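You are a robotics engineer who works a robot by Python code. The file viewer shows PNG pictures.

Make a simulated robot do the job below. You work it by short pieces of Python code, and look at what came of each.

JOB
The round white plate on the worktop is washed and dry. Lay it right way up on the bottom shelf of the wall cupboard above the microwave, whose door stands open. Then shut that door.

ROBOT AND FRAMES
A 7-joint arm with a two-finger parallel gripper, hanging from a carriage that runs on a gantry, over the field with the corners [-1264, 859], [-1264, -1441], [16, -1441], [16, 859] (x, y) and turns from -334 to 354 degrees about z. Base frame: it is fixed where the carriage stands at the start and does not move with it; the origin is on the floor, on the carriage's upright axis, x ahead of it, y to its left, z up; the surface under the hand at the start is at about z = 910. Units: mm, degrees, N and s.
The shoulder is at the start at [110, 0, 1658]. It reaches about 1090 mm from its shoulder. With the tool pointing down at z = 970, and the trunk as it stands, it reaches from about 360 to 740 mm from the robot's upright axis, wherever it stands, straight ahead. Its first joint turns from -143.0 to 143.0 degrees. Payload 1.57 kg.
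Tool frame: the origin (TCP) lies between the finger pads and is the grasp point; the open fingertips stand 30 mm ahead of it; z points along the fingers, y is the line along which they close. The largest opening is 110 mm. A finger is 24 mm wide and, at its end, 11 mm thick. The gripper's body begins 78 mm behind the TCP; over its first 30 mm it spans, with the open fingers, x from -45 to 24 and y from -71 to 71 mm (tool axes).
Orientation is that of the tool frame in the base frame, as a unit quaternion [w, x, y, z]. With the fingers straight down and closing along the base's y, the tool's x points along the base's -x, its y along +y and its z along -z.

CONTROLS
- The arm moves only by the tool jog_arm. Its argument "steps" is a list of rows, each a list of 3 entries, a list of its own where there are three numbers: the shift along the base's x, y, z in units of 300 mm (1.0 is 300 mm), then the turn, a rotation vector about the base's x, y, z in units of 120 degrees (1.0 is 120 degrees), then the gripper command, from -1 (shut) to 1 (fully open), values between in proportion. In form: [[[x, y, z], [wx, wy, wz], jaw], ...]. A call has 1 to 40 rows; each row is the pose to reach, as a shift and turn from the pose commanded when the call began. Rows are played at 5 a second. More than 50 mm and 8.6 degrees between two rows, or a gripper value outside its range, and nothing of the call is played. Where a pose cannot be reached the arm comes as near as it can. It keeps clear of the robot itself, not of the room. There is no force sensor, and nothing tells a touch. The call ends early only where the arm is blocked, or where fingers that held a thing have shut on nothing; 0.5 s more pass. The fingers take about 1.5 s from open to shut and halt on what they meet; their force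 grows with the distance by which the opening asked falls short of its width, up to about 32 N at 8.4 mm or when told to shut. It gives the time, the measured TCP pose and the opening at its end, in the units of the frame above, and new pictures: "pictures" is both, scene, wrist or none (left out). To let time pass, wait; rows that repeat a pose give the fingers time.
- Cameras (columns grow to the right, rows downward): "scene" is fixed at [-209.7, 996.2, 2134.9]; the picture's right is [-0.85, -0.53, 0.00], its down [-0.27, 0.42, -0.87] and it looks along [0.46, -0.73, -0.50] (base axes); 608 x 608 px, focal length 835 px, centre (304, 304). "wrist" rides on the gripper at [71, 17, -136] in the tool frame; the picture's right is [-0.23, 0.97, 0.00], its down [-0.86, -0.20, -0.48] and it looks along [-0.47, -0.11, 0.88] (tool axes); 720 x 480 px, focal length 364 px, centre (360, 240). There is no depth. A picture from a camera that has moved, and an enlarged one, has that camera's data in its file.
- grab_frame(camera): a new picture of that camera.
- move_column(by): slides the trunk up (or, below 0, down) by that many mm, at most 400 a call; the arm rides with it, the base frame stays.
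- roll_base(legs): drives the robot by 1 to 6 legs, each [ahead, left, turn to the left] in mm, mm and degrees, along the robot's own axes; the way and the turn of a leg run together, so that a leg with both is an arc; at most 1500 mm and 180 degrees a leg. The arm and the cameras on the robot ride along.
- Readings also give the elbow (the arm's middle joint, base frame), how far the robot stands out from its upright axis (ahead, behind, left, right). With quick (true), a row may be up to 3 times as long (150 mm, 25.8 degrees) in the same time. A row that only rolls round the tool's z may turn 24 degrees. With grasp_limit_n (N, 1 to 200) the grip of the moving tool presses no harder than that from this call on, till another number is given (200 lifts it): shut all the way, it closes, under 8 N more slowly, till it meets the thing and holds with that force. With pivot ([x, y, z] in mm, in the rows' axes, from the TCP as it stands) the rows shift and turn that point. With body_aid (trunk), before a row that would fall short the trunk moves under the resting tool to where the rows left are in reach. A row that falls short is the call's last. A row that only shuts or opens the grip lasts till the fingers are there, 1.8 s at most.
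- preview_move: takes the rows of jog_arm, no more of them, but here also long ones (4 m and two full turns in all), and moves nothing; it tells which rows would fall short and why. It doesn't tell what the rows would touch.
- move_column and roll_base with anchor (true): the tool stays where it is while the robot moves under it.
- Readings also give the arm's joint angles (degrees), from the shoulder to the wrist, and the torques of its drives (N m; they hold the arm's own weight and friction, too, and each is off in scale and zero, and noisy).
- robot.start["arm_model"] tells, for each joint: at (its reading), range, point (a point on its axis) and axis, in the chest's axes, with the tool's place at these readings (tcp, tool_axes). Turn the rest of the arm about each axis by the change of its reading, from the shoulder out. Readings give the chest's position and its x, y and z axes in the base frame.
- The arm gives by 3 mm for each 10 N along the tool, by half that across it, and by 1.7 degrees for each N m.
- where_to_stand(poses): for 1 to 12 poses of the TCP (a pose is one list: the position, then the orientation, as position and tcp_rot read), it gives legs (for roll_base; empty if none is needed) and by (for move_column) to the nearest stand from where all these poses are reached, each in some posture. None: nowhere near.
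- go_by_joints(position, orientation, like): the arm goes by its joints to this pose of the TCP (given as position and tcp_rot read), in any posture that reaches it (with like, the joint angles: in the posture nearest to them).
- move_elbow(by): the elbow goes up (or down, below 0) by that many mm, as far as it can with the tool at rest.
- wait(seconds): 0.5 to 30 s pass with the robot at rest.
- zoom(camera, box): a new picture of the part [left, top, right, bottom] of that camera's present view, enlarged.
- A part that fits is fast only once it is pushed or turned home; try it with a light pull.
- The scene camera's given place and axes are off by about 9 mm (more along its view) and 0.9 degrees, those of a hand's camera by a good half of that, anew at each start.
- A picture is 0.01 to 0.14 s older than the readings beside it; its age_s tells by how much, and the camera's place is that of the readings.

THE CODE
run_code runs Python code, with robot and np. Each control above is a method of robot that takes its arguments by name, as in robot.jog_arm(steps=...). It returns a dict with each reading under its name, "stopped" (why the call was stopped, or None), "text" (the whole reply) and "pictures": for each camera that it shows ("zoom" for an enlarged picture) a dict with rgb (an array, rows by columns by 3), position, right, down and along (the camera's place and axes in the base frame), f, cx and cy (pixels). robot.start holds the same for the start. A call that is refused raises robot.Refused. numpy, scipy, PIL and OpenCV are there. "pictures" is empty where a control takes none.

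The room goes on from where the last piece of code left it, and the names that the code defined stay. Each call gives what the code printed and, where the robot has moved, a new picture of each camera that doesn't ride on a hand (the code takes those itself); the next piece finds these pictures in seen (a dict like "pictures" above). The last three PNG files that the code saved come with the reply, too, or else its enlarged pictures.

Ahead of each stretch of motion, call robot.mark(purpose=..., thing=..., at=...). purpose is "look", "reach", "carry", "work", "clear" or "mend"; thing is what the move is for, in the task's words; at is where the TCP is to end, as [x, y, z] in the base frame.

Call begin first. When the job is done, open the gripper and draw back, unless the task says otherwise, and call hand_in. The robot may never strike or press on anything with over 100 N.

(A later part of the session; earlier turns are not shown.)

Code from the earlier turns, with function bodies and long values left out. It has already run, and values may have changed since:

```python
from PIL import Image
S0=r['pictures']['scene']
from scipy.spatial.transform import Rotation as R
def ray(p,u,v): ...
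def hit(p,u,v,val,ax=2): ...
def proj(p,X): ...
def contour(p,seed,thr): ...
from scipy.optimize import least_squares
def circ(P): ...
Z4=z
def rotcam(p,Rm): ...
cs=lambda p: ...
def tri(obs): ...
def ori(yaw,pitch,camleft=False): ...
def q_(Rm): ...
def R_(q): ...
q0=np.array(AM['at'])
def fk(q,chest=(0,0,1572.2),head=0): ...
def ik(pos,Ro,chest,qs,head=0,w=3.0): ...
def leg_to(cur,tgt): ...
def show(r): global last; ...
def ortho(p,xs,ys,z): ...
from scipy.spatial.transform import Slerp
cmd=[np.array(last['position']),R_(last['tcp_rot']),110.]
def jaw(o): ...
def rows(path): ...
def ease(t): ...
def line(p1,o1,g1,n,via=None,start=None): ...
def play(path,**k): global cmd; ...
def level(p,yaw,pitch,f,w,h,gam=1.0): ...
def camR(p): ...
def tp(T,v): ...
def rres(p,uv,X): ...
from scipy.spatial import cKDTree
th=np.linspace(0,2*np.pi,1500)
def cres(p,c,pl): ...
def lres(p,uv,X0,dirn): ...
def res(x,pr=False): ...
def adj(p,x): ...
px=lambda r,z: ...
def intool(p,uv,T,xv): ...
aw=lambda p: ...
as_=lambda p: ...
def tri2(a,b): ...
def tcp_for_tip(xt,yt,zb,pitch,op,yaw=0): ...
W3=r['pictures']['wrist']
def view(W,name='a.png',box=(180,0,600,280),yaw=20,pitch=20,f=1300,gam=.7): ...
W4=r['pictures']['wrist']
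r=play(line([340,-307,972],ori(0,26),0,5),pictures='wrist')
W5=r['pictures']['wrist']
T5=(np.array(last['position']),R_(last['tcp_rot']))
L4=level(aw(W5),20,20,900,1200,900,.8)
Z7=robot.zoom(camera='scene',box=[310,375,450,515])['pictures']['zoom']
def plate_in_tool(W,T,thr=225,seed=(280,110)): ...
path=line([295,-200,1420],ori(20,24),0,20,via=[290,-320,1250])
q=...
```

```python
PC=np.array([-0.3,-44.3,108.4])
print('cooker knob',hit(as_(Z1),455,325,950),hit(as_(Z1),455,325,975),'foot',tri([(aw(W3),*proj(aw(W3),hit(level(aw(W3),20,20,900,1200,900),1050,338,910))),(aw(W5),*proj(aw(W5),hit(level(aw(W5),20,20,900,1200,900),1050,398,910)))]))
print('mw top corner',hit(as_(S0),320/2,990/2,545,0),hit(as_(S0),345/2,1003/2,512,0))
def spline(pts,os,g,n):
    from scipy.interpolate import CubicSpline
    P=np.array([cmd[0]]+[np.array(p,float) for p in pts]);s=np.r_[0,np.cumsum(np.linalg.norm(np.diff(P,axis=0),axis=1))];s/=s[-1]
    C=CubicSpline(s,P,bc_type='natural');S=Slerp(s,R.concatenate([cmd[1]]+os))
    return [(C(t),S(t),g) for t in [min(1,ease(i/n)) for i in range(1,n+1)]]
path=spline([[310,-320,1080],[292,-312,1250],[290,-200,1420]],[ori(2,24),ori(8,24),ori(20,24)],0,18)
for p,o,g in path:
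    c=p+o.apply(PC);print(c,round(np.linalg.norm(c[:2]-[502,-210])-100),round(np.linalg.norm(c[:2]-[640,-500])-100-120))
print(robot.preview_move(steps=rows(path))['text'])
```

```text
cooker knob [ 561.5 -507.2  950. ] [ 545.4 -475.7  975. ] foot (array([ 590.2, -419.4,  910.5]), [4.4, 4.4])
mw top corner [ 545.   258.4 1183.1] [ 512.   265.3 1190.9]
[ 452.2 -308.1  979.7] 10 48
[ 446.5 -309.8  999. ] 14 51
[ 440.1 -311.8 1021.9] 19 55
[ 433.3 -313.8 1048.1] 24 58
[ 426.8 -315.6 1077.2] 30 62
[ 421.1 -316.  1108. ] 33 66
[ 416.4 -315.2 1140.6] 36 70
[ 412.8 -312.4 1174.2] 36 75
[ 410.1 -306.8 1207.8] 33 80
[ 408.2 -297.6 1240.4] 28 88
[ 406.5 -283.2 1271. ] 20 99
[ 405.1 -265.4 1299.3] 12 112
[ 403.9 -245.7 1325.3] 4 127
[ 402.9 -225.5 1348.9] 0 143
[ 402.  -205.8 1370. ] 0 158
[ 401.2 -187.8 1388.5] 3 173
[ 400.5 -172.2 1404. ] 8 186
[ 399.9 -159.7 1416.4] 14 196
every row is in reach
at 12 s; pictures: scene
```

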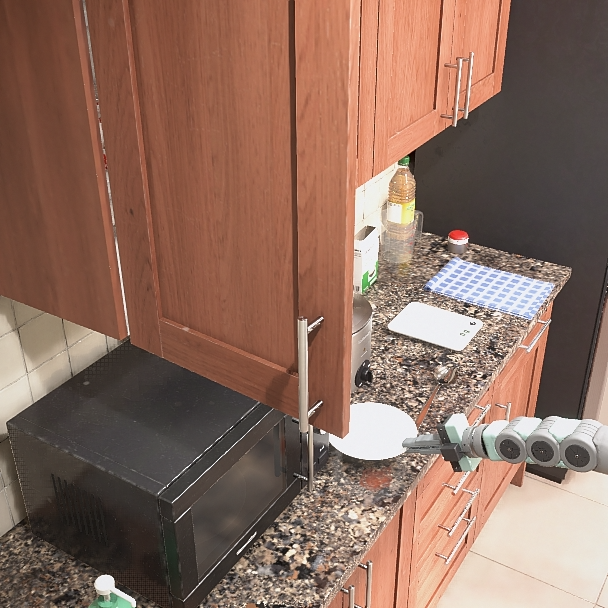

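```python
robot.mark(purpose='carry',thing='round white plate',at=[290,-200,1420])
r=play(path,pictures='wrist');W6=r['pictures']['wrist']
T6=(np.array(last['position']),R_(last['tcp_rot']))
L6=level(aw(W6),40,0,750,1200,1200,.9);Image.fromarray(L6['rgb']).save('a.png')
Image.fromarray(np.hstack([W5['rgb'],W6['rgb']])).save('b.png')
```

```text
{'stopped': None, 'time': 16.4, 'position': [288.9, -199.0, 1419.0], 'tcp_rot': [-0.445, 0.688, -0.481, 0.311], 'opening': 3.2, 'joint angles': [58.4, 11.6, 12.6, 36.0, 58.8, -32.6, -77.0], 'joint torques': [1.57, 24.57, -2.26, 6.19, -0.82, 4.83, 0.0], 'elbow': [-28.8, -365.8, 1350.9], 'robot x, y, heading': [-382.7, -268.3, 38.0], 'chest position': [-383.3, -268.3, 1573.0]}
at 16 s; pictures: scene, a.png, b.png
```

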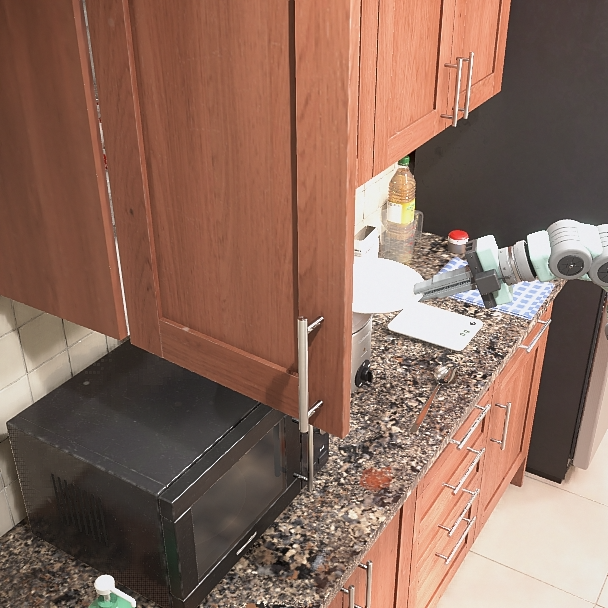

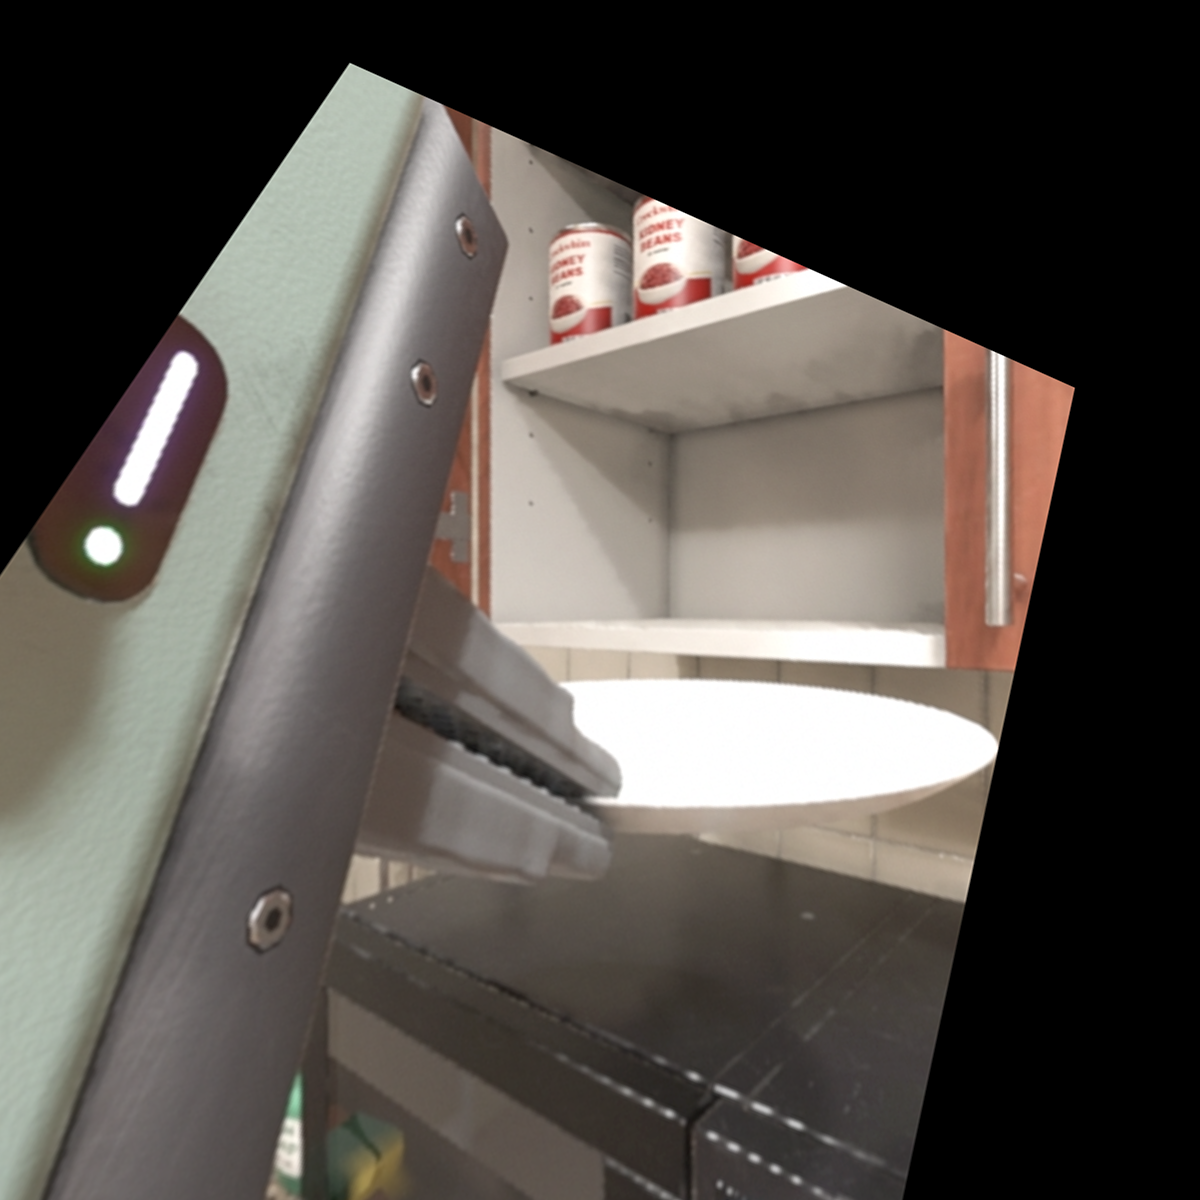

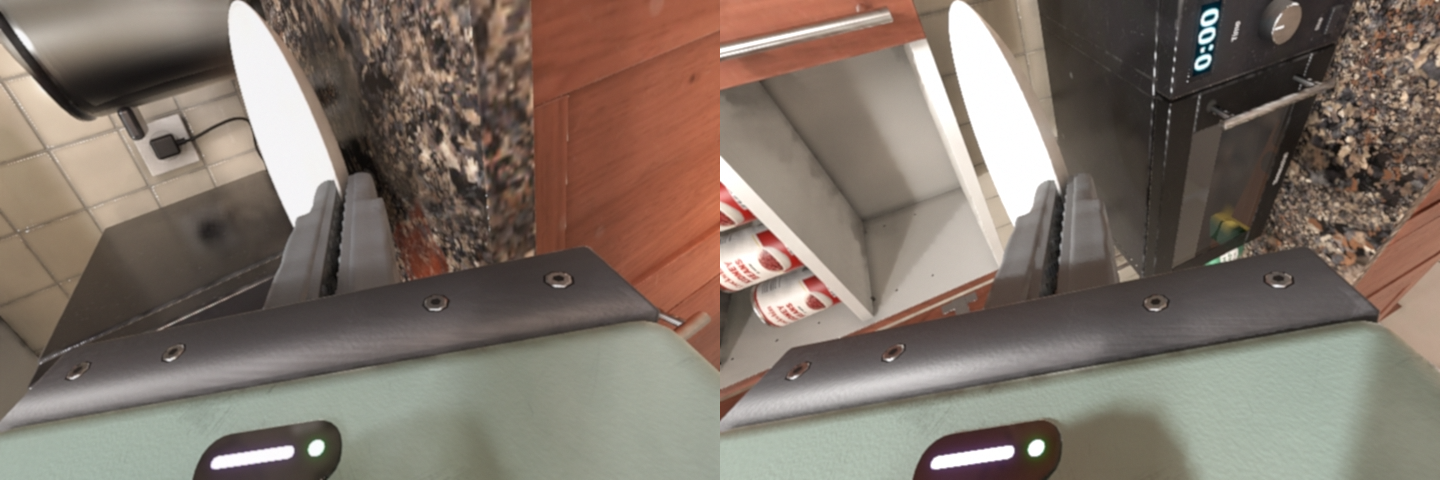

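```python
Zc=aw(robot.zoom(camera='wrist',box=[0,0,450,300])['pictures']['zoom'])
L7=level(Zc,32,-6,1500,1300,1000,1.3);Image.fromarray(L7['rgb']).save('a.png')
print('frame',tri2((as_(Z2),295,241),(L6,492,641)))
for z in (1390,1400,1410,1420,1430):
    print(z,'side corner',hit(as_(Z2),261,263,z),'frame',hit(as_(Z2),295,241,z),'door hinge',hit(as_(Z2),309,277,z),'door tip out',hit(as_(Z1),351,566,z),'tip in',hit(as_(Z1),378,542,z),'side back',hit(as_(Z2),0,164,z),'far cab',hit(as_(S0),1003/2,183/2,z),hit(as_(S0),715/2,375/2,z))
xf=tri2((as_(Z2),295,241),(L6,492,641))[0][0]
for n,uv,xx in [('floor top l',(500,623),xf),('floor top r',(943,637),xf),('floor bot r',(943,667),xf),('floor bot',(560,645),xf),('right door edge',(945,668),xf-20),('shelf2 l',(504,381),xf+15),('shelf2 r',(846,288),xf+15),('handle',(998,625),xf-52)]:
    print(n,hit(L6,*uv,xx,0))
yl=tri2((as_(Z2),295,241),(L6,492,641))[0][1]
print('back corner',hit(L6,670,618,yl,1),hit(L6,671,436,yl,1),'shelf2 front',hit(L6,504,381,yl,1))
```

```text
frame (array([ 634.2,  194.6, 1426.9]), array([ 634.2,  194.6, 1418.9]))
1390 side corner [ 678.1  171.7 1390. ] frame [ 677.7  153.4 1390. ] door hinge [ 655.7  169.6 1390. ] door tip out [ 239.1  200.  1390. ] tip in [ 237.4  183.  1390. ] side back [ 818.1  171.2 1390. ] far cab [  644.7 -1495.5  1390. ] [ 656.7 -599.6 1390. ]
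1400 side corner [ 666.3  182.7 1400. ] frame [ 665.9  164.5 1400. ] door hinge [ 644.2  180.6 1400. ] door tip out [ 233.1  210.6 1400. ] tip in [ 231.5  193.8 1400. ] side back [ 804.5  182.2 1400. ] far cab [  633.3 -1462.3  1400. ] [ 645.2 -578.4 1400. ]
1410 side corner [ 654.6  193.6 1410. ] frame [ 654.1  175.7 1410. ] door hinge [ 632.8  191.5 1410. ] door tip out [ 227.2  221.1 1410. ] tip in [ 225.6  204.6 1410. ] side back [ 790.8  193.1 1410. ] far cab [  622. -1429.  1410.] [ 633.7 -557.1 1410. ]
1420 side corner [ 642.8  204.5 1420. ] frame [ 642.3  186.9 1420. ] door hinge [ 621.3  202.5 1420. ] door tip out [ 221.3  231.7 1420. ] tip in [ 219.7  215.3 1420. ] side back [ 777.1  204.  1420. ] far cab [  610.7 -1395.8  1420. ] [ 622.2 -535.9 1420. ]
1430 side corner [ 631.   215.4 1430. ] frame [ 630.5  198.  1430. ] door hinge [ 609.8  213.5 1430. ] door tip out [ 215.4  242.2 1430. ] tip in [ 213.8  226.1 1430. ] side back [ 763.5  215.  1430. ] far cab [  599.3 -1362.6  1430. ] [ 610.7 -514.6 1430. ]
floor top l [ 634.2  184.1 1435.1]
floor top r [ 634.2 -182.9 1434.5]
floor bot r [ 634.2 -182.9 1417.6]
floor bot [ 634.2  112.1 1418.6]
right door edge [ 614.2 -189.4 1418.8]
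shelf2 l [ 649.2  195.2 1653.1]
shelf2 r [ 649.2 -120.9 1652.5]
handle [ 582.2 -222.  1443.4]
back corner [ 910.6  194.6 1434.3] [ 912.7  194.6 1647.5] shelf2 front [ 648.6  194.6 1652.8]
at 16 s; pictures: a.png
```

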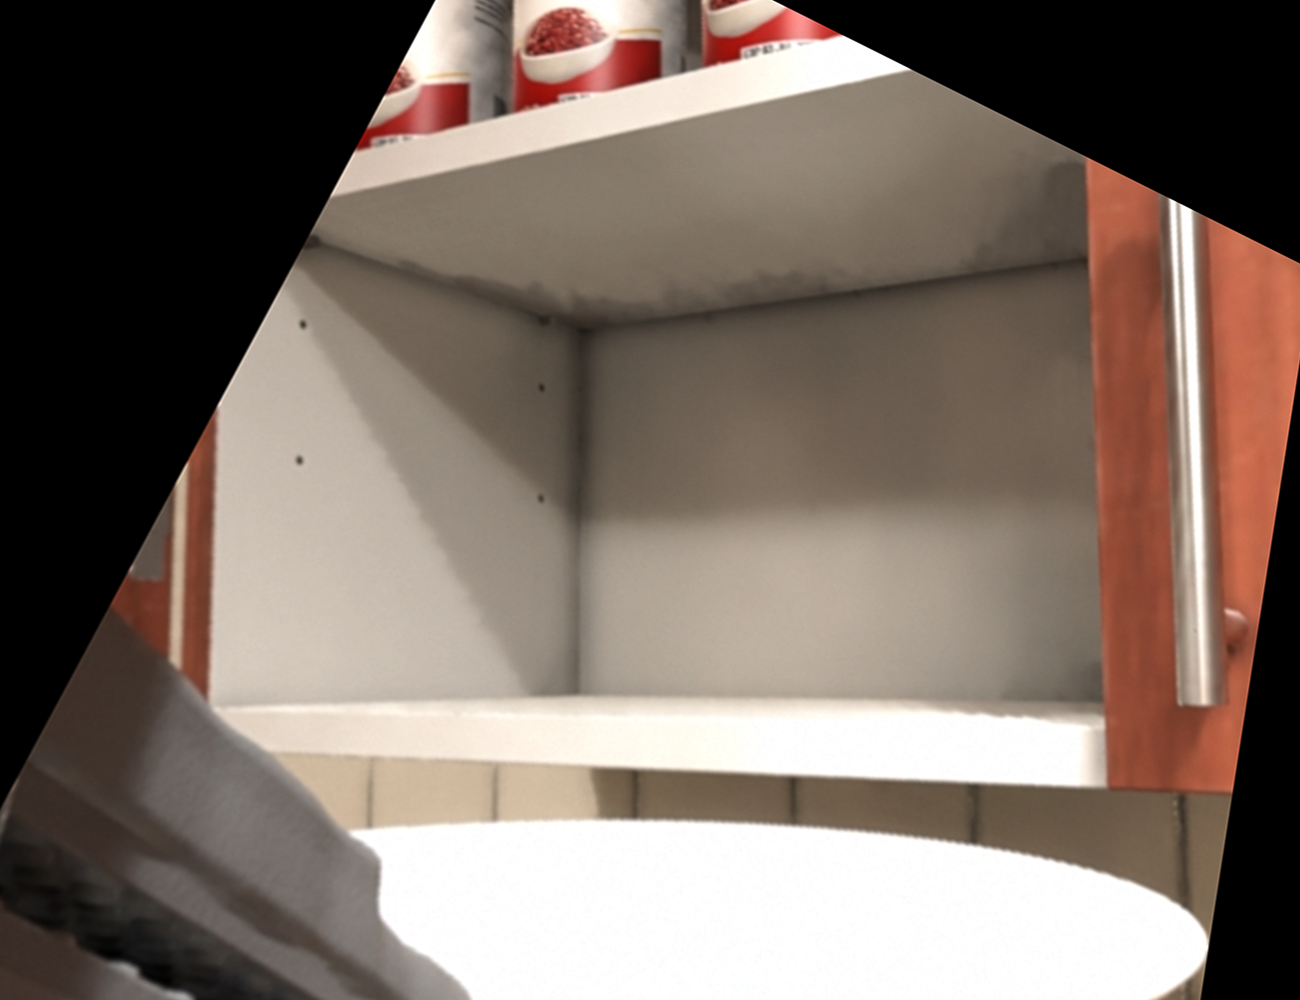

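```python
print('head',hit(as_(Z4),42,205,90,1),hit(as_(Z4),42,140,90,1),hit(as_(Z4),148,285,20,1),'handle top',hit(as_(Z1),200,108,270,1),'bot',hit(as_(Z1),204,535,270,1))
H=np.array([622,205.])
def doorpose(a,yaw,z=1680,rad=350,off=10,pitch=0):
    a=np.radians(a);u=np.array([-np.sin(a),-np.cos(a)]);n=np.array([-np.cos(a),np.sin(a)])
    o=ori(yaw,pitch);c=np.r_[H+rad*u+off*n,z];return c-o.apply([12,0,30]),o
for ch,hd in [((-250,80,1647),20),((-260,0,1647),27),((-280,130,1647),18)]:
    print(ch,hd);q=np.array(last['joint angles']);p,o,_=fk(q,ch,hd);print('  after roll',p,p+o.apply(PC))
    for p,o in [(np.array([530,-20,1495]),ori(0,24)),(np.array([648,-10,1465]),ori(0,26)),(np.array([400,0,1520]),ori(0,20)),(np.array([140,130,1620]),ori(0,5)),(np.array([140,290,1680]),ori(-10,0)),doorpose(94,-20),doorpose(60,-15),doorpose(30,-10),doorpose(0,-5)]:
        q,e=ik(p,o,ch,q,hd);print('  ',p,q,round(e,1),fk(q,ch,hd)[2][3])
```

```text
head [ 284.9   90.  1842.5] [ 285.7   90.  1877.3] [ 252.3   20.  1783. ] handle top [ 256.5  270.  1616.7] bot [ 257.6  270.  1445.2]
(-250, 80, 1647) 20
  after roll [ 389.   -92.3 1348.3] [ 505.9  -88.  1344.2]
   [ 530  -20 1495] [ 24.   19.2  25.4  29.2  54.3 -32.4 -70.5] 0.0 [ 175.4  -94.2 1424.1]
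   [ 648  -10 1465] [ 15.1  21.4  19.1  20.1  34.2 -27.5 -93.2] 0.0 [ 246.8    0.9 1440.1]
   [ 400    0 1520] [ 33.8  22.6  36.   37.   86.3 -31.1 -37.3] 3.0 [  66.  -174.8 1505. ]
   [ 140  130 1620] [ 77.8  37.   36.   36.1 153.  -19.1 -42.3] 153.9 [-216.6 -209.5 1658.7]
   [ 140  290 1680] [  3.7  37.   36.   37.  110.7 -39.  -19.3] 224.9 [ 149.1  -38.8 1658.7]
   [ 249.5  260.9 1680. ] [ 11.5  37.   36.   37.  108.3 -39.  -20.6] 193.7 [ 125.   -77.6 1658.7]
   [ 288.   58. 1680.] [ 29.5  37.   36.   37.  108.9 -39.  -21.9] 73.3 [  51.5 -152.  1658.7]
   [ 410.9  -76.1 1680. ] [ 39.7  25.6  28.   35.9  64.9 -33.6 -43.8] 0.1 [ 105.4 -187.4 1524.3]
   [ 583.2 -130.4 1680. ] [ 31.5  24.7  18.1  23.5  42.2 -25.7 -89.1] 0.0 [ 216.1 -101.4 1493.5]
(-260, 0, 1647) 27
  after roll [ 395.2  -93.2 1348.3] [ 510.8  -74.6 1344.2]
   [ 530  -20 1495] [ 21.4  18.9  26.   29.4  47.  -33.3 -66.7] 0.0 [ 186.1 -109.  1422.5]
   [ 648  -10 1465] [ 14.3  21.6  19.1  19.8  27.1 -27.2 -89.6] 0.0 [ 244.6  -11.5 1443. ]
   [ 400    0 1520] [ 28.8  22.5  36.   37.   80.2 -34.2 -34. ] 9.9 [ 106.4 -192.  1503.6]
   [ 140  130 1620] [ 21.1  37.   36.   37.  123.8 -39.  -13.9] 169.2 [ 100.7 -157.3 1658.7]
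   [ 140  290 1680] [  3.7  37.   36.   37.  109.  -39.  -19.8] 233.4 [ 150.5  -69.6 1658.7]
   [ 249.5  260.9 1680. ] [ -28.    26.5  -21.9   32.5 -111.3  -23.2 -116.8] 0.1 [ -92.   465.7 1530.3]
   [ 288.   58. 1680.] [  14.8   34.5  -36.    37.  -111.1  -29.4 -152.9] 38.1 [  34.   344.9 1635.2]
   [ 410.9  -76.1 1680. ] [  51.5   25.3  -31.7   37.   -53.2  -38.3 -138. ] 0.2 [ 218.7  131.7 1526.2]
   [ 583.2 -130.4 1680. ] [  64.2   23.8  -18.5   25.3   -3.3  -28.5 -100.8] 0.0 [ 248.4  -62.7 1479.3]
(-280, 130, 1647) 18
  after roll [ 352.6  -64.5 1348.3] [ 469.6  -64.2 1344.2]
   [ 530  -20 1495] [ 24.3  19.9  23.1  26.   51.6 -30.8 -82.3] 0.0 [ 156.6  -49.1 1427.2]
   [ 648  -10 1465] [  20.9   23.7   13.8   16.1   31.   -25.  -103.8] 0.0 [ 234.2   33.4 1470.3]
   [ 400    0 1520] [ 38.4  20.9  27.4  34.9  75.3 -32.8 -51.4] 0.1 [  66.6 -139.1 1456.1]
   [ 140  130 1620] [ 66.6  37.   36.   37.  141.3 -21.8 -32.2] 119.3 [-192.1 -170.1 1658.7]
   [ 140  290 1680] [  7.5  37.   36.   37.  110.6 -39.  -19.8] 193.5 [ 102.9  -21.7 1658.7]
   [ 249.5  260.9 1680. ] [ 13.9  36.9  36.   37.  107.6 -39.  -21.3] 164.4 [  81.1  -51.7 1657.6]
   [ 288.   58. 1680.] [ 27.6  34.2  36.   37.   97.2 -39.  -27. ] 52.4 [  37.7 -108.8 1631.8]
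   [ 410.9  -76.1 1680. ] [ 38.8  24.1  25.8  33.   58.4 -31.3 -56.8] 0.1 [  86.6 -140.1 1497.9]
   [ 583.2 -130.4 1680. ] [ 38.1  26.1  11.2  19.8  39.5 -23.5 -99.9] 0.0 [ 198.4  -67.5 1512.9]
at 16 s; pictures: none, as the robot has not moved
```

```python
def Ry(a): c,s=np.cos(a),np.sin(a);return np.array([[c,0,s],[0,1,0],[-s,0,c]])
def Rx(a): c,s=np.cos(a),np.sin(a);return np.array([[1,0,0],[0,c,-s],[0,s,c]])
def Rz(a): c,s=np.cos(a),np.sin(a);return np.array([[c,-s,0],[s,c,0],[0,0,1]])
def fk(q,chest=(0,0,1572.2),head=0):
    q=np.radians(q);M=Rz(np.radians(head));p=np.array(chest)+M@[110,0,0];M=M@Rz(-q[0]);P=[p]
    for Rm,L in [(Ry(-q[1]),65)]*3+[(Rx(q[2]),65)]*2+[(Ry(-q[3]),65)]*4+[(Rz(-q[4]),60)]+[(Ry(-q[5]),65)]*2+[(Ry(-q[5]),60),(Rz(-q[6]),173)]:
        M=M@Rm;p=p-M[:,2]*L;P.append(p)
    return p,R.from_matrix(M@np.diag([-1,1,-1])),np.array(P)
for s_ in (1,-1):
    Rx0=lambda a:R.from_euler('x',a).as_matrix()
    Rx=lambda a,s_=s_:np.array([[1,0,0],[0,np.cos(a),-s_*np.sin(a)],[0,s_*np.sin(a),np.cos(a)]])
    p,o,P=fk(q0);p2,o2,P2=fk(last['joint angles'],last['chest position'],38);print(s_,p,np.round(q_(o),3).tolist(),p2,np.round(q_(o2),3).tolist())
    if np.linalg.norm(p2-last['position'])<10: break
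def evalbase(ch,hd,poses,q=None):
    print(ch,hd);q=np.array(last['joint angles']) if q is None else q;p,o,_=fk(q,ch,hd);print('  after roll',p,p+o.apply(PC))
    for p,o in poses:
        q,e=ik(np.array(p,float),o,ch,q,hd);print('  ',p,q,round(e,1),fk(q,ch,hd)[2][8])
for ch,hd in [((-250,80,1647),20),((-290,130,1647),18)]:
    evalbase(ch,hd,[([530,-20,1495],ori(0,24)),([648,-10,1465],ori(0,26)),([400,0,1520],ori(0,20)),([140,130,1620],ori(0,5)),([140,290,1680],ori(-10,0)),doorpose(94,-20),doorpose(60,-15),doorpose(30,-10),doorpose(0,-5)])
```

```text
1 [ 209.8 -627.9 1006.9] [-0.094, 0.178, 0.979, -0.041] [ 193.5  -65.6 1614.8] [0.762, -0.555, 0.317, -0.098]
-1 [ 450.1 -535.2 1000.1] [-0.0, 0.0, 1.0, 0.0] [ 288.1 -198.8 1420.4] [-0.445, 0.687, -0.482, 0.311]
(-250, 80, 1647) 20
  after roll [ 410.   -61.3 1494.4] [ 526.9  -57.  1490.3]
   [530, -20, 1495] [ 31.2  13.7  21.9  29.9  48.8 -28.1 -75.3] 0.0 [ 138.1  -72.9 1448.2]
   [648, -10, 1465] [ 18.4  17.8  16.2  20.7  31.9 -24.4 -92.9] 0.0 [ 229.    -0.2 1452.1]
   [400, 0, 1520] [ 51.6  13.9  30.9  37.   76.5 -25.2 -54.9] 27.0 [  25.1 -142.5 1504.7]
   [140, 130, 1620] [ 96.3  37.   -9.2  37.  106.8 -39.    0.9] 142.8 [ -40.3 -127.  1812.9]
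   [140, 290, 1680] [ 33.1  37.   22.9  37.  121.5 -39.   -3.5] 203.7 [  56.1  -37.6 1801.3]
   [ 249.5  260.9 1680. ] [ 23.   37.   36.   37.  122.6 -39.  -13.1] 189.2 [  30.9  -36.2 1783.2]
   [ 288.   58. 1680.] [ 50.6  32.9  25.7  37.  105.4 -39.  -20.2] 121.8 [  19.7 -114.5 1755.2]
   [ 410.9  -76.1 1680. ] [ 54.3  16.8  26.8  37.   57.2 -25.3 -48.9] 9.5 [  37.1 -152.1 1534.4]
   [ 583.2 -130.4 1680. ] [ 35.   19.4  15.9  24.2  41.1 -21.2 -90.9] 0.0 [ 188.   -92.9 1500.5]
(-290, 130, 1647) 18
  after roll [ 364.7  -34.3 1494.4] [ 481.7  -34.  1490.3]
   [530, -20, 1495] [ 28.3  15.6  19.7  25.8  46.7 -26.7 -87.3] 0.0 [ 126.   -29.5 1451.2]
   [648, -10, 1465] [  22.2   21.    11.3   16.1   29.   -22.1 -104. ] 0.0 [ 219.2   34.5 1475.1]
   [400, 0, 1520] [ 48.7  12.6  22.8  35.4  62.7 -27.8 -66.1] 0.1 [  13.9  -84.3 1458.1]
   [140, 130, 1620] [ 85.7  37.   -1.2  37.  112.1 -39.    0.1] 136.9 [ -77.9  -82.5 1815.2]
   [140, 290, 1680] [ 40.5  37.   20.2  37.  119.  -39.   -4. ] 173.5 [   0.2  -15.7 1804.2]
   [ 249.5  260.9 1680. ] [ 18.8  32.1  36.   37.  103.2 -39.  -21.8] 166.3 [  39.    16.5 1741.6]
   [ 288.   58. 1680.] [ 48.   26.8  32.8  37.   91.5 -32.  -34.5] 103.4 [ -18.2  -90.5 1682.8]
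   [ 410.9  -76.1 1680. ] [ 48.5  16.1  20.9  33.8  48.5 -25.4 -64.8] 0.0 [  38.9  -96.9 1499.4]
   [ 583.2 -130.4 1680. ] [  36.2   22.    11.4   19.7   41.1  -19.3 -103.9] 0.0 [ 176.5  -54.5 1517.1]
at 16 s; pictures: none, as the robot has not moved
```

```python
evalbase((-258,-130,1643),38,[([530,-35,1490],ori(12,24)),([650,-20,1462],ori(8,26))])
robot.mark(purpose='carry',thing='round white plate',at=[413,-61,1490])
r=robot.move_column(by=70);show(r)
W7=robot.grab_frame(camera='wrist')['pictures']['wrist']
r=robot.roll_base(legs=[leg_to(last['robot x, y, heading'],(-258,-130,38))]);show(r)
W8=robot.grab_frame(camera='wrist')['pictures']['wrist'];T8=(np.array(last['position']),R_(last['tcp_rot']))
L7=level(aw(W7),40,0,750,1200,1200,.9);Image.fromarray(L7['rgb']).save('a.png')
L8=level(aw(W8),40,0,750,1200,1200,1.2);Image.fromarray(L8['rgb']).save('b.png')
```

```text
(-258, -130, 1643) 38
  after roll [ 413.4  -60.5 1490.4] [ 523.2  -20.2 1486.3]
   [530, -35, 1490] [ 33.4  13.9  21.6  29.3  45.1 -28.1 -75.3] 0.0 [ 157.6 -168.2 1443.2]
   [650, -20, 1462] [ 22.1  18.7  15.3  19.4  24.5 -23.7 -90.6] 0.0 [ 230.8  -76.8 1454.4]
{'stopped': None, 'time': 17.8, 'position': [289.8, -199.8, 1489.1], 'tcp_rot': [-0.443, 0.69, -0.481, 0.311], 'opening': 3.2, 'joint angles': [58.3, 11.7, 13.5, 36.0, 60.0, -32.3, -76.1], 'joint torques': [1.47, 23.43, -2.0, 6.16, -0.73, 4.63, 0.13], 'elbow': [-31.1, -370.8, 1422.4], 'robot x, y, heading': [-382.7, -268.3, 38.0], 'chest position': [-381.4, -269.4, 1641.9]}
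{'stopped': None, 'time': 19.5, 'position': [412.0, -64.3, 1489.4], 'tcp_rot': [-0.443, 0.689, -0.482, 0.311], 'opening': 3.2, 'joint angles': [58.3, 11.8, 13.5, 36.0, 60.0, -32.3, -76.1], 'joint torques': [0.7, 24.46, -2.31, 6.75, -0.8, 4.7, 0.04], 'elbow': [93.5, -237.4, 1421.6], 'robot x, y, heading': [-254.0, -134.3, 37.7], 'chest position': [-259.7, -131.6, 1643.5]}
at 20 s; pictures: scene, a.png, b.png
```

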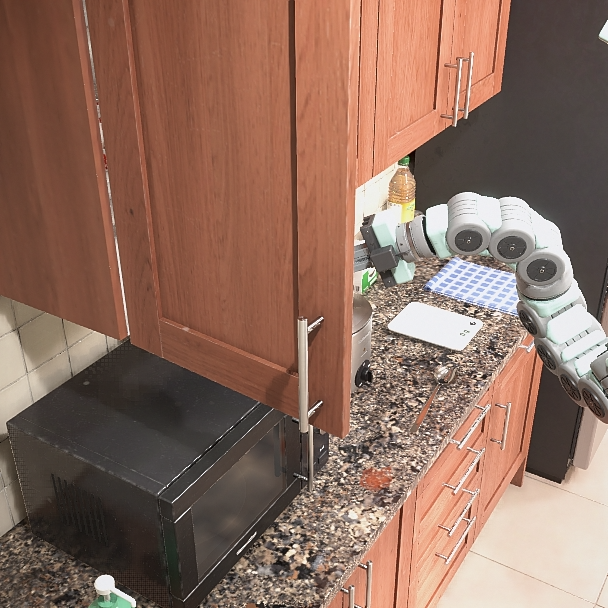

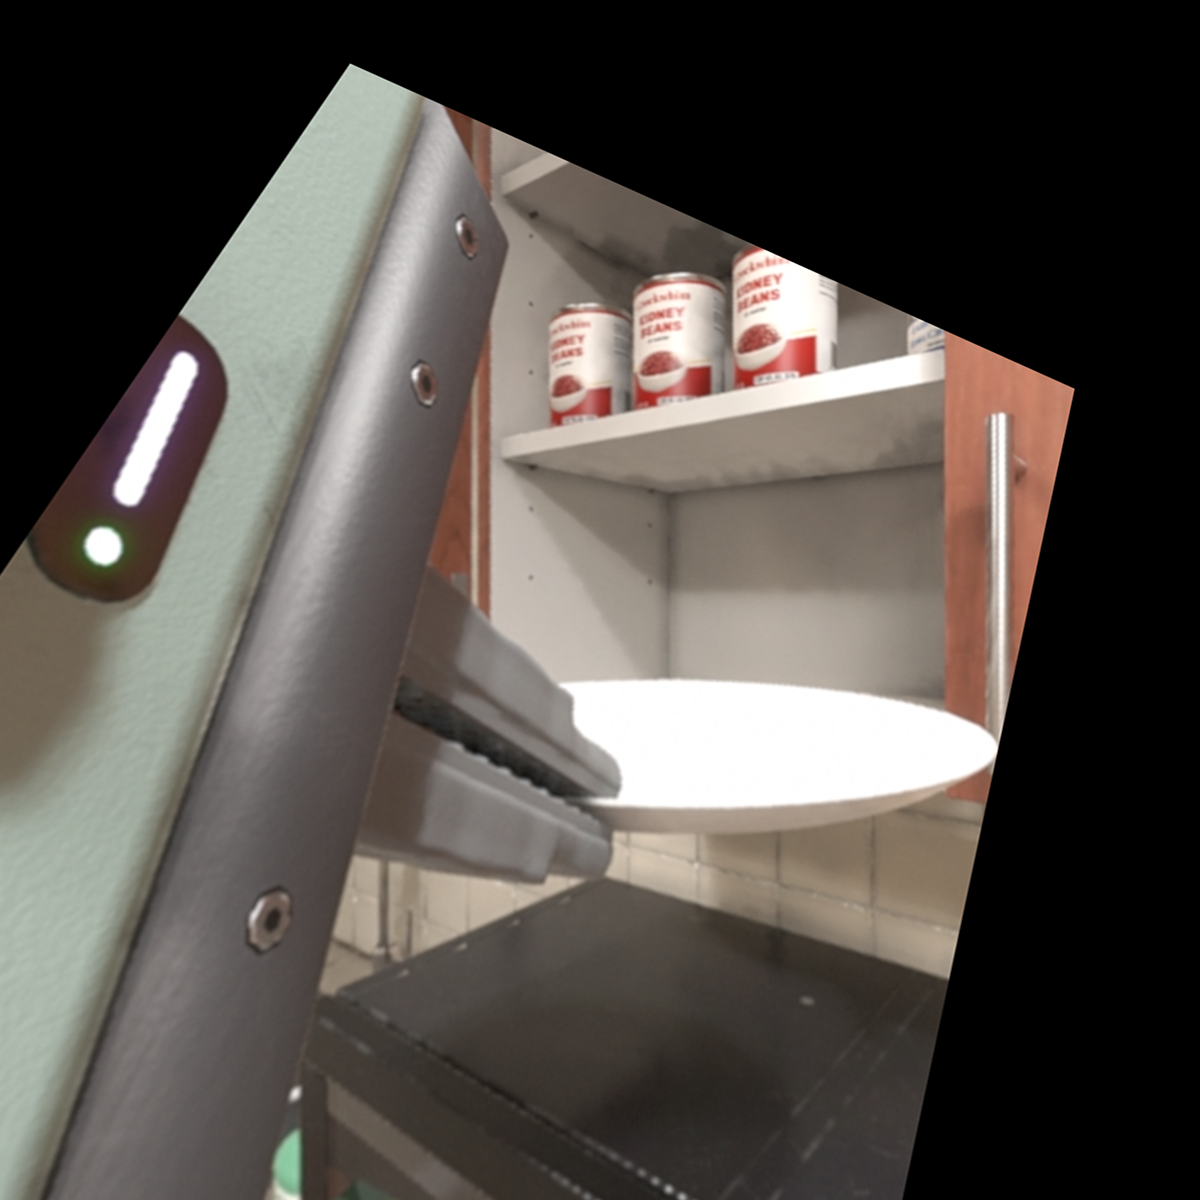

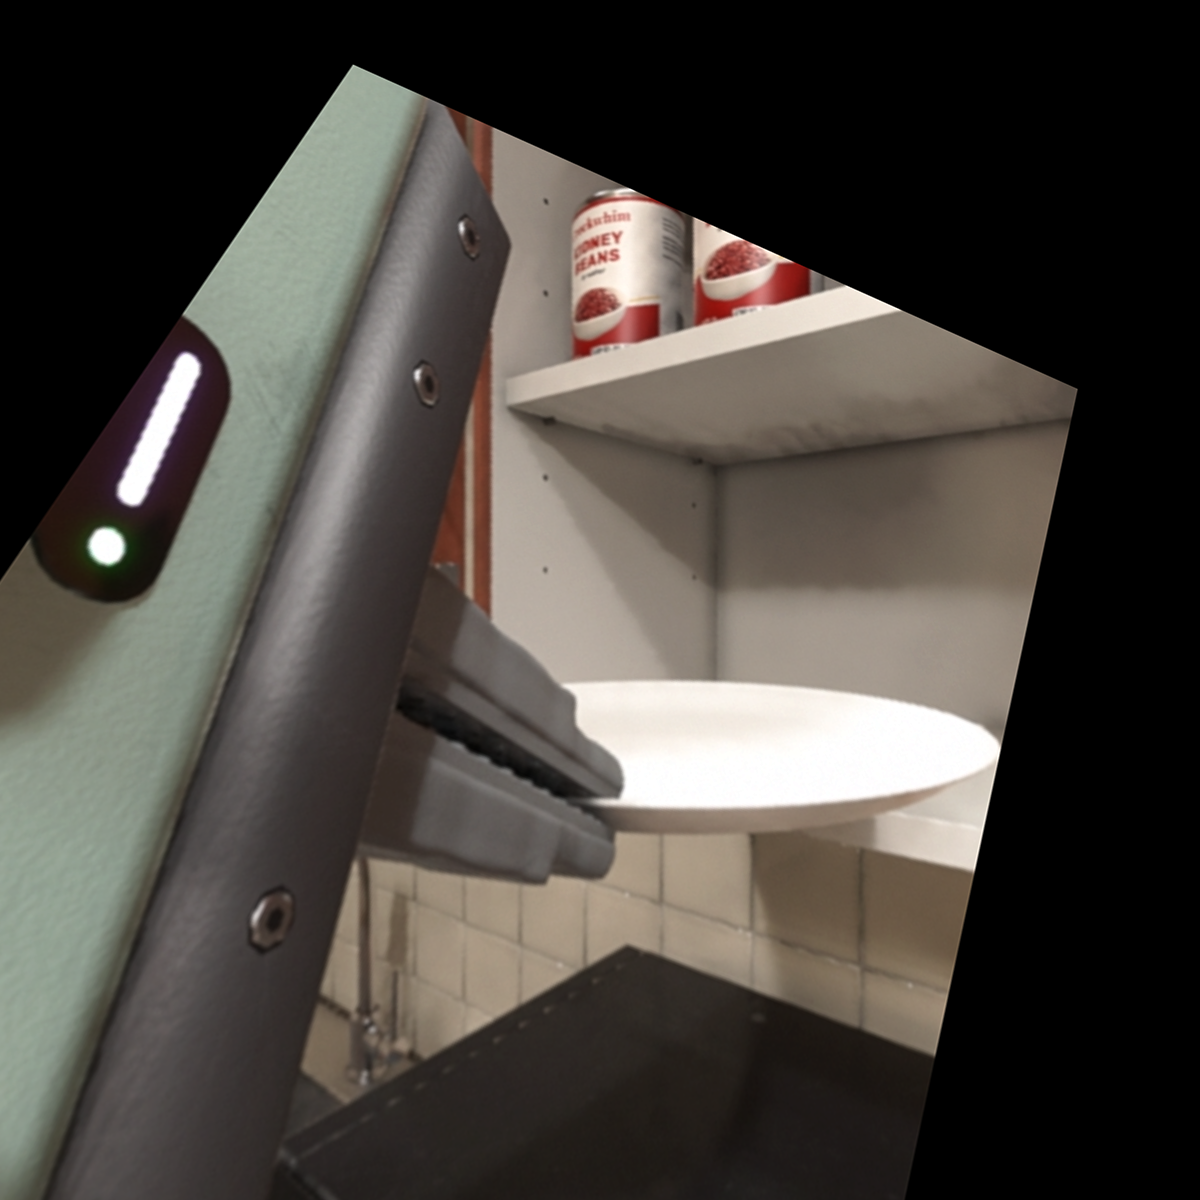

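```python
for n,a,b,c in [('hole f1',(531,503.5),(531,577),(545,570)),('hole f2',(531,435),(531,509),(545,477.5)),('hole f4',(531,298),(531,372),(545,293.5)),('hole f5',(530.5,230),(530.5,304),(545.5,201)),('hole b1',(650,520),(650,582),(694,577)),('hole b2',(650,463),(650,525),(694,505)),('back top',(671,435),(670,493),(718,466)),('shelf2',(503,381),(503,458),(507,406))]:
    print(n,tri([(L6,*a),(L7,*b),(L8,*c)]))
def yline(obs):
    A=[];B=[]
    for p,u,v in obs:
        o,d=ray(p,u,v);n=np.array([-d[2],d[0]]);n/=np.linalg.norm(n);A.append(n);B.append(n@o[[0,2]])
    s=np.linalg.lstsq(np.array(A),np.array(B),rcond=None)[0];return s,np.array(A)@s-B
print('floor top edge',yline([(L6,500,623),(L6,940,636),(L8,876,813),(L8,975,828)]))
print('floor bottom edge',yline([(L6,560,645),(L6,940,667),(L8,800,837),(L8,970,870)]))
print('shelf2 edge',yline([(L6,504,381),(L6,846,288),(L7,504,458),(L7,943,380),(L8,508,406),(L8,897,312)]))
print('right door corner',tri([(L6,947,668),(L7,947,799)]))
print(plate_in_tool(W6,T6,thr=235))
```

```text
hole f1 (array([ 686.5,  196.9, 1546.6]), [1.1, 1.0, 1.8])
hole f2 (array([ 685.5,  195.9, 1610.8]), [1.1, 0.8, 1.8])
hole f4 (array([ 686.9,  197.4, 1740.4]), [1.0, 0.8, 1.8])
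hole f5 (array([ 683. ,  193.7, 1802.2]), [1.4, 1.1, 2.3])
hole b1 (array([ 857.4,  183.6, 1544.8]), [1.3, 0.9, 1.4])
hole b2 (array([ 855.4,  182.1, 1607.2]), [1.1, 1.2, 1.3])
back top (array([ 906. ,  189.4, 1648.2]), [1.5, 2.0, 1.8])
shelf2 (array([ 653.2,  199.6, 1654.9]), [0.9, 0.6, 1.5])
floor top edge (array([ 629.2, 1435.3]), array([-0.1,  0.1,  0.6, -0.6]))
floor bottom edge (array([ 628.5, 1418.5]), array([-0.5,  0.6,  0.7, -0.7]))
shelf2 edge (array([ 656.1, 1655.6]), array([-0.4,  0.1, -0.1, -0. ,  0.2,  0.2]))
right door corner (array([ 614.3, -190.6, 1418.8]), [0.1, 0.1])
(array([ -0.9, -42. , 102.4,  25.2,   0.2]), np.float64(0.3064850074190699))
at 20 s; pictures: none, as the robot has not moved
```

```python
cmd=[np.array(last['position']),R_(last['tcp_rot']),0.]
path=spline([[540,-40,1489],[632,-23,1480],[652,-20,1467]],[ori(14,24),ori(10,25),ori(9,25.3)],0,13)
for p,o,g in path: print(p,p+o.apply(PC))
pv=robot.preview_move(steps=rows(path))['text'];print(pv)
if pv.startswith('every'):
    robot.mark(purpose='carry',thing='round white plate',at=[652,-20,1461])
    r=play(path,pictures='wrist');W9=r['pictures']['wrist'];T9=(np.array(last['position']),R_(last['tcp_rot']))
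    L9=level(aw(W9),29,15,900,1200,1200,1.2);Image.fromarray(L9['rgb']).save('a.png')
```

```text
[ 423.2  -62.2 1489.1] [ 533.5  -22.9 1484.6]
[ 438.1  -59.4 1488.6] [ 548.8  -21.5 1484.3]
[ 455.9  -56.  1488.2] [ 567.2  -19.8 1484. ]
[ 476.2  -52.2 1487.9] [ 588.1  -17.8 1483.8]
[ 498.3  -48.  1487.9] [ 610.8  -15.6 1483.9]
[ 521.8  -43.5 1488.3] [ 634.8  -13.3 1484.5]
[ 545.9  -38.9 1489.3] [ 659.5  -10.7 1485.6]
[ 569.9  -34.2 1490.4] [ 684.    -8.1 1486.2]
[ 592.6  -29.9 1490.1] [ 707.    -5.7 1485.3]
[ 612.7  -26.2 1487.1] [ 727.5   -3.8 1481.9]
[ 629.4  -23.4 1481.3] [ 744.5   -2.6 1475.7]
[ 642.5  -21.4 1473.7] [ 757.8   -1.8 1467.7]
[ 652.  -20. 1467.] [ 767.4   -1.4 1460.7]
every row is in reach
{'stopped': None, 'time': 23.1, 'position': [652.8, -19.6, 1465.7], 'tcp_rot': [-0.407, 0.643, -0.548, 0.346], 'opening': 3.2, 'joint angles': [15.4, 18.9, 21.1, 18.0, 32.4, -22.5, -92.2], 'joint torques': [1.23, 34.31, 2.65, 15.17, 0.52, 5.08, 0.06], 'elbow': [228.4, -78.5, 1464.0], 'robot x, y, heading': [-253.7, -133.9, 37.7], 'chest position': [-259.5, -131.1, 1643.4]}
at 23 s; pictures: scene, a.png
```

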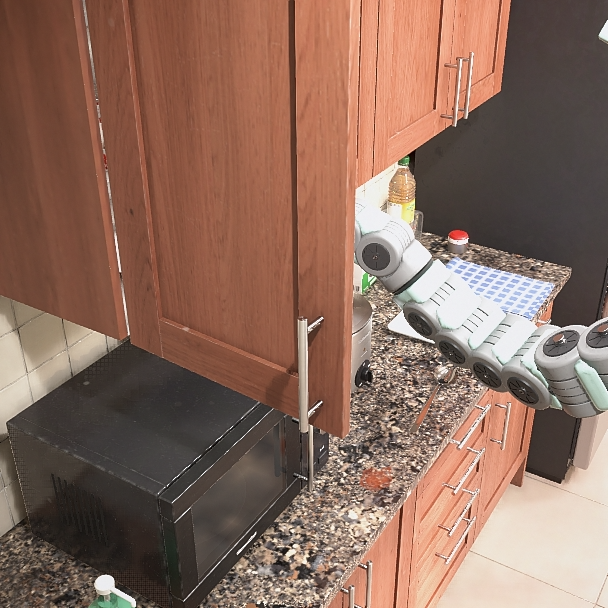

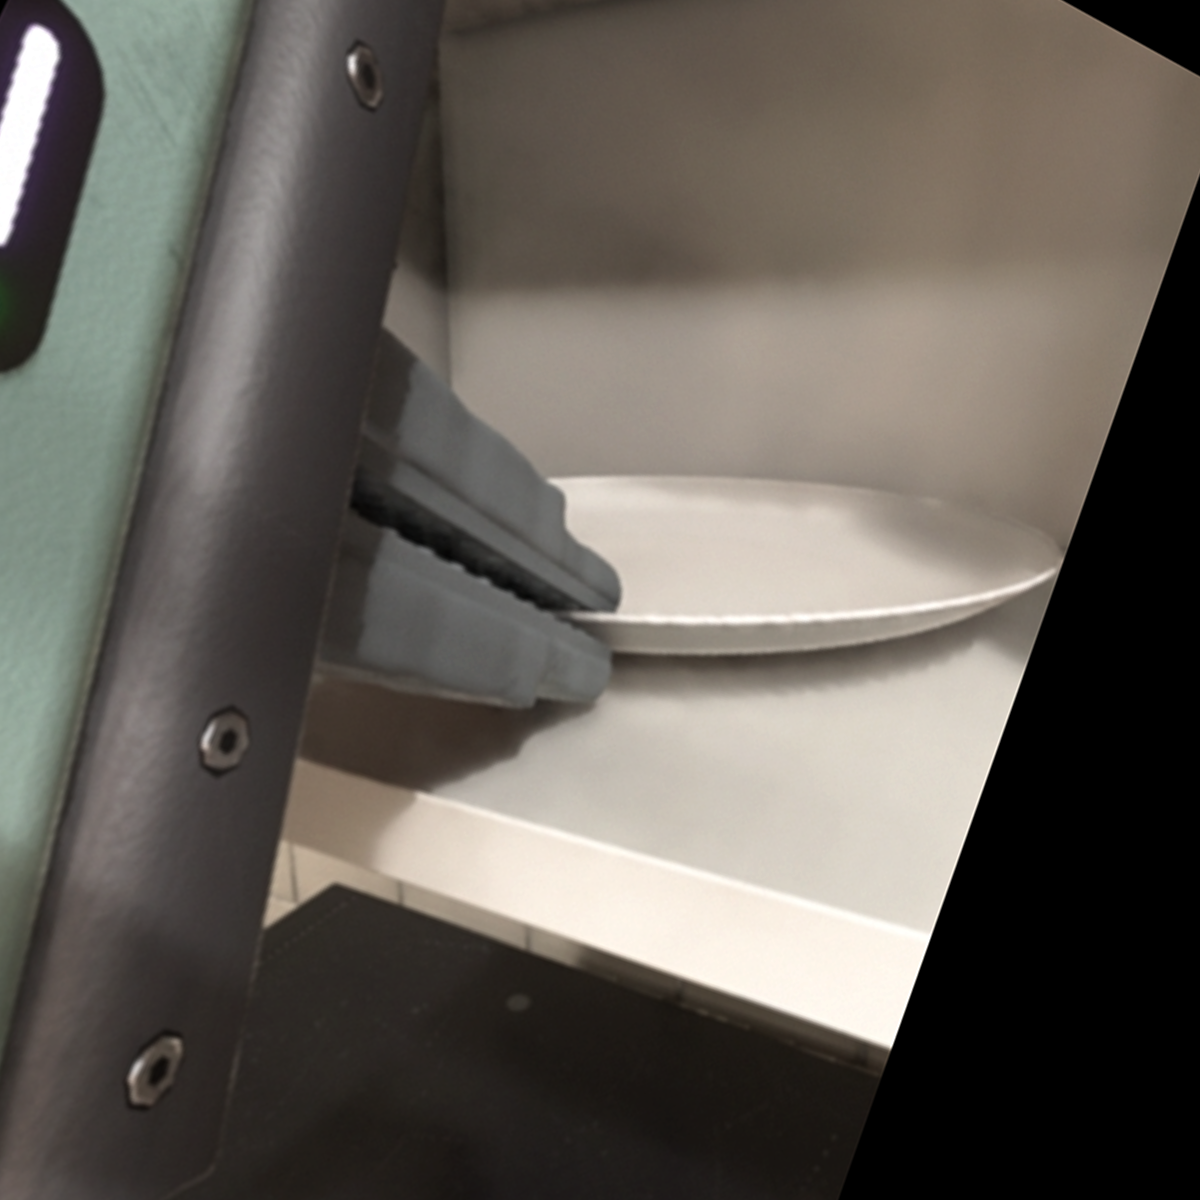

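```python
print('floor top edge',yline([(L6,500,623),(L6,940,636),(L8,876,813),(L8,975,828),(L9,420,793),(L9,925,934)]))
print('floor bottom edge',yline([(L6,560,645),(L6,940,667),(L8,800,837),(L8,970,870),(L9,400,879),(L9,888,1049)]))
print(tp(T9,PC),tp(T9,[0,12.6,30]),np.degrees(np.arcsin(-T9[1].apply([0,0,1])[2])))
```

```text
floor top edge (array([ 640.2, 1433.8]), array([-1. , -0.9,  2.2,  1. , -0.4, -1. ]))
floor bottom edge (array([ 638.5, 1416.7]), array([-1.5, -0.4,  2.2,  0.7, -0.5, -0.7]))
[ 768.2   -0.7 1459.2] [ 674.2  -16.1 1441.5] 25.389283758613733
at 23 s; pictures: none, as the robot has not moved
```

```python
robot.mark(purpose='carry',thing='round white plate',at=[657,-19,1460])
r=play(line([657,-19,1460.8],ori(9,25.5),0,4,via=[657,-19,1466]),pictures='wrist');W10=r['pictures']['wrist']
L10=level(aw(W10),29,15,900,1200,1200,1.2);Image.fromarray(L10['rgb']).save('a.png')
d=np.abs(W10['rgb'].astype(int)-W9['rgb']).clip(0,50).astype(np.uint8)*5
Image.fromarray(np.hstack([W10['rgb'],d])).save('b.png')
```

```text
{'stopped': None, 'time': 24.2, 'position': [657.8, -17.8, 1461.5], 'tcp_rot': [-0.409, 0.643, -0.548, 0.346], 'opening': 3.2, 'joint angles': [15.1, 19.0, 20.8, 17.5, 32.1, -22.0, -93.0], 'joint torques': [2.81, 19.96, 3.43, 2.91, -0.03, 0.94, 0.08], 'elbow': [228.7, -78.4, 1461.5], 'robot x, y, heading': [-253.7, -133.8, 37.7], 'chest position': [-258.8, -131.1, 1642.1]}
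at 24 s; pictures: scene, a.png, b.png
```

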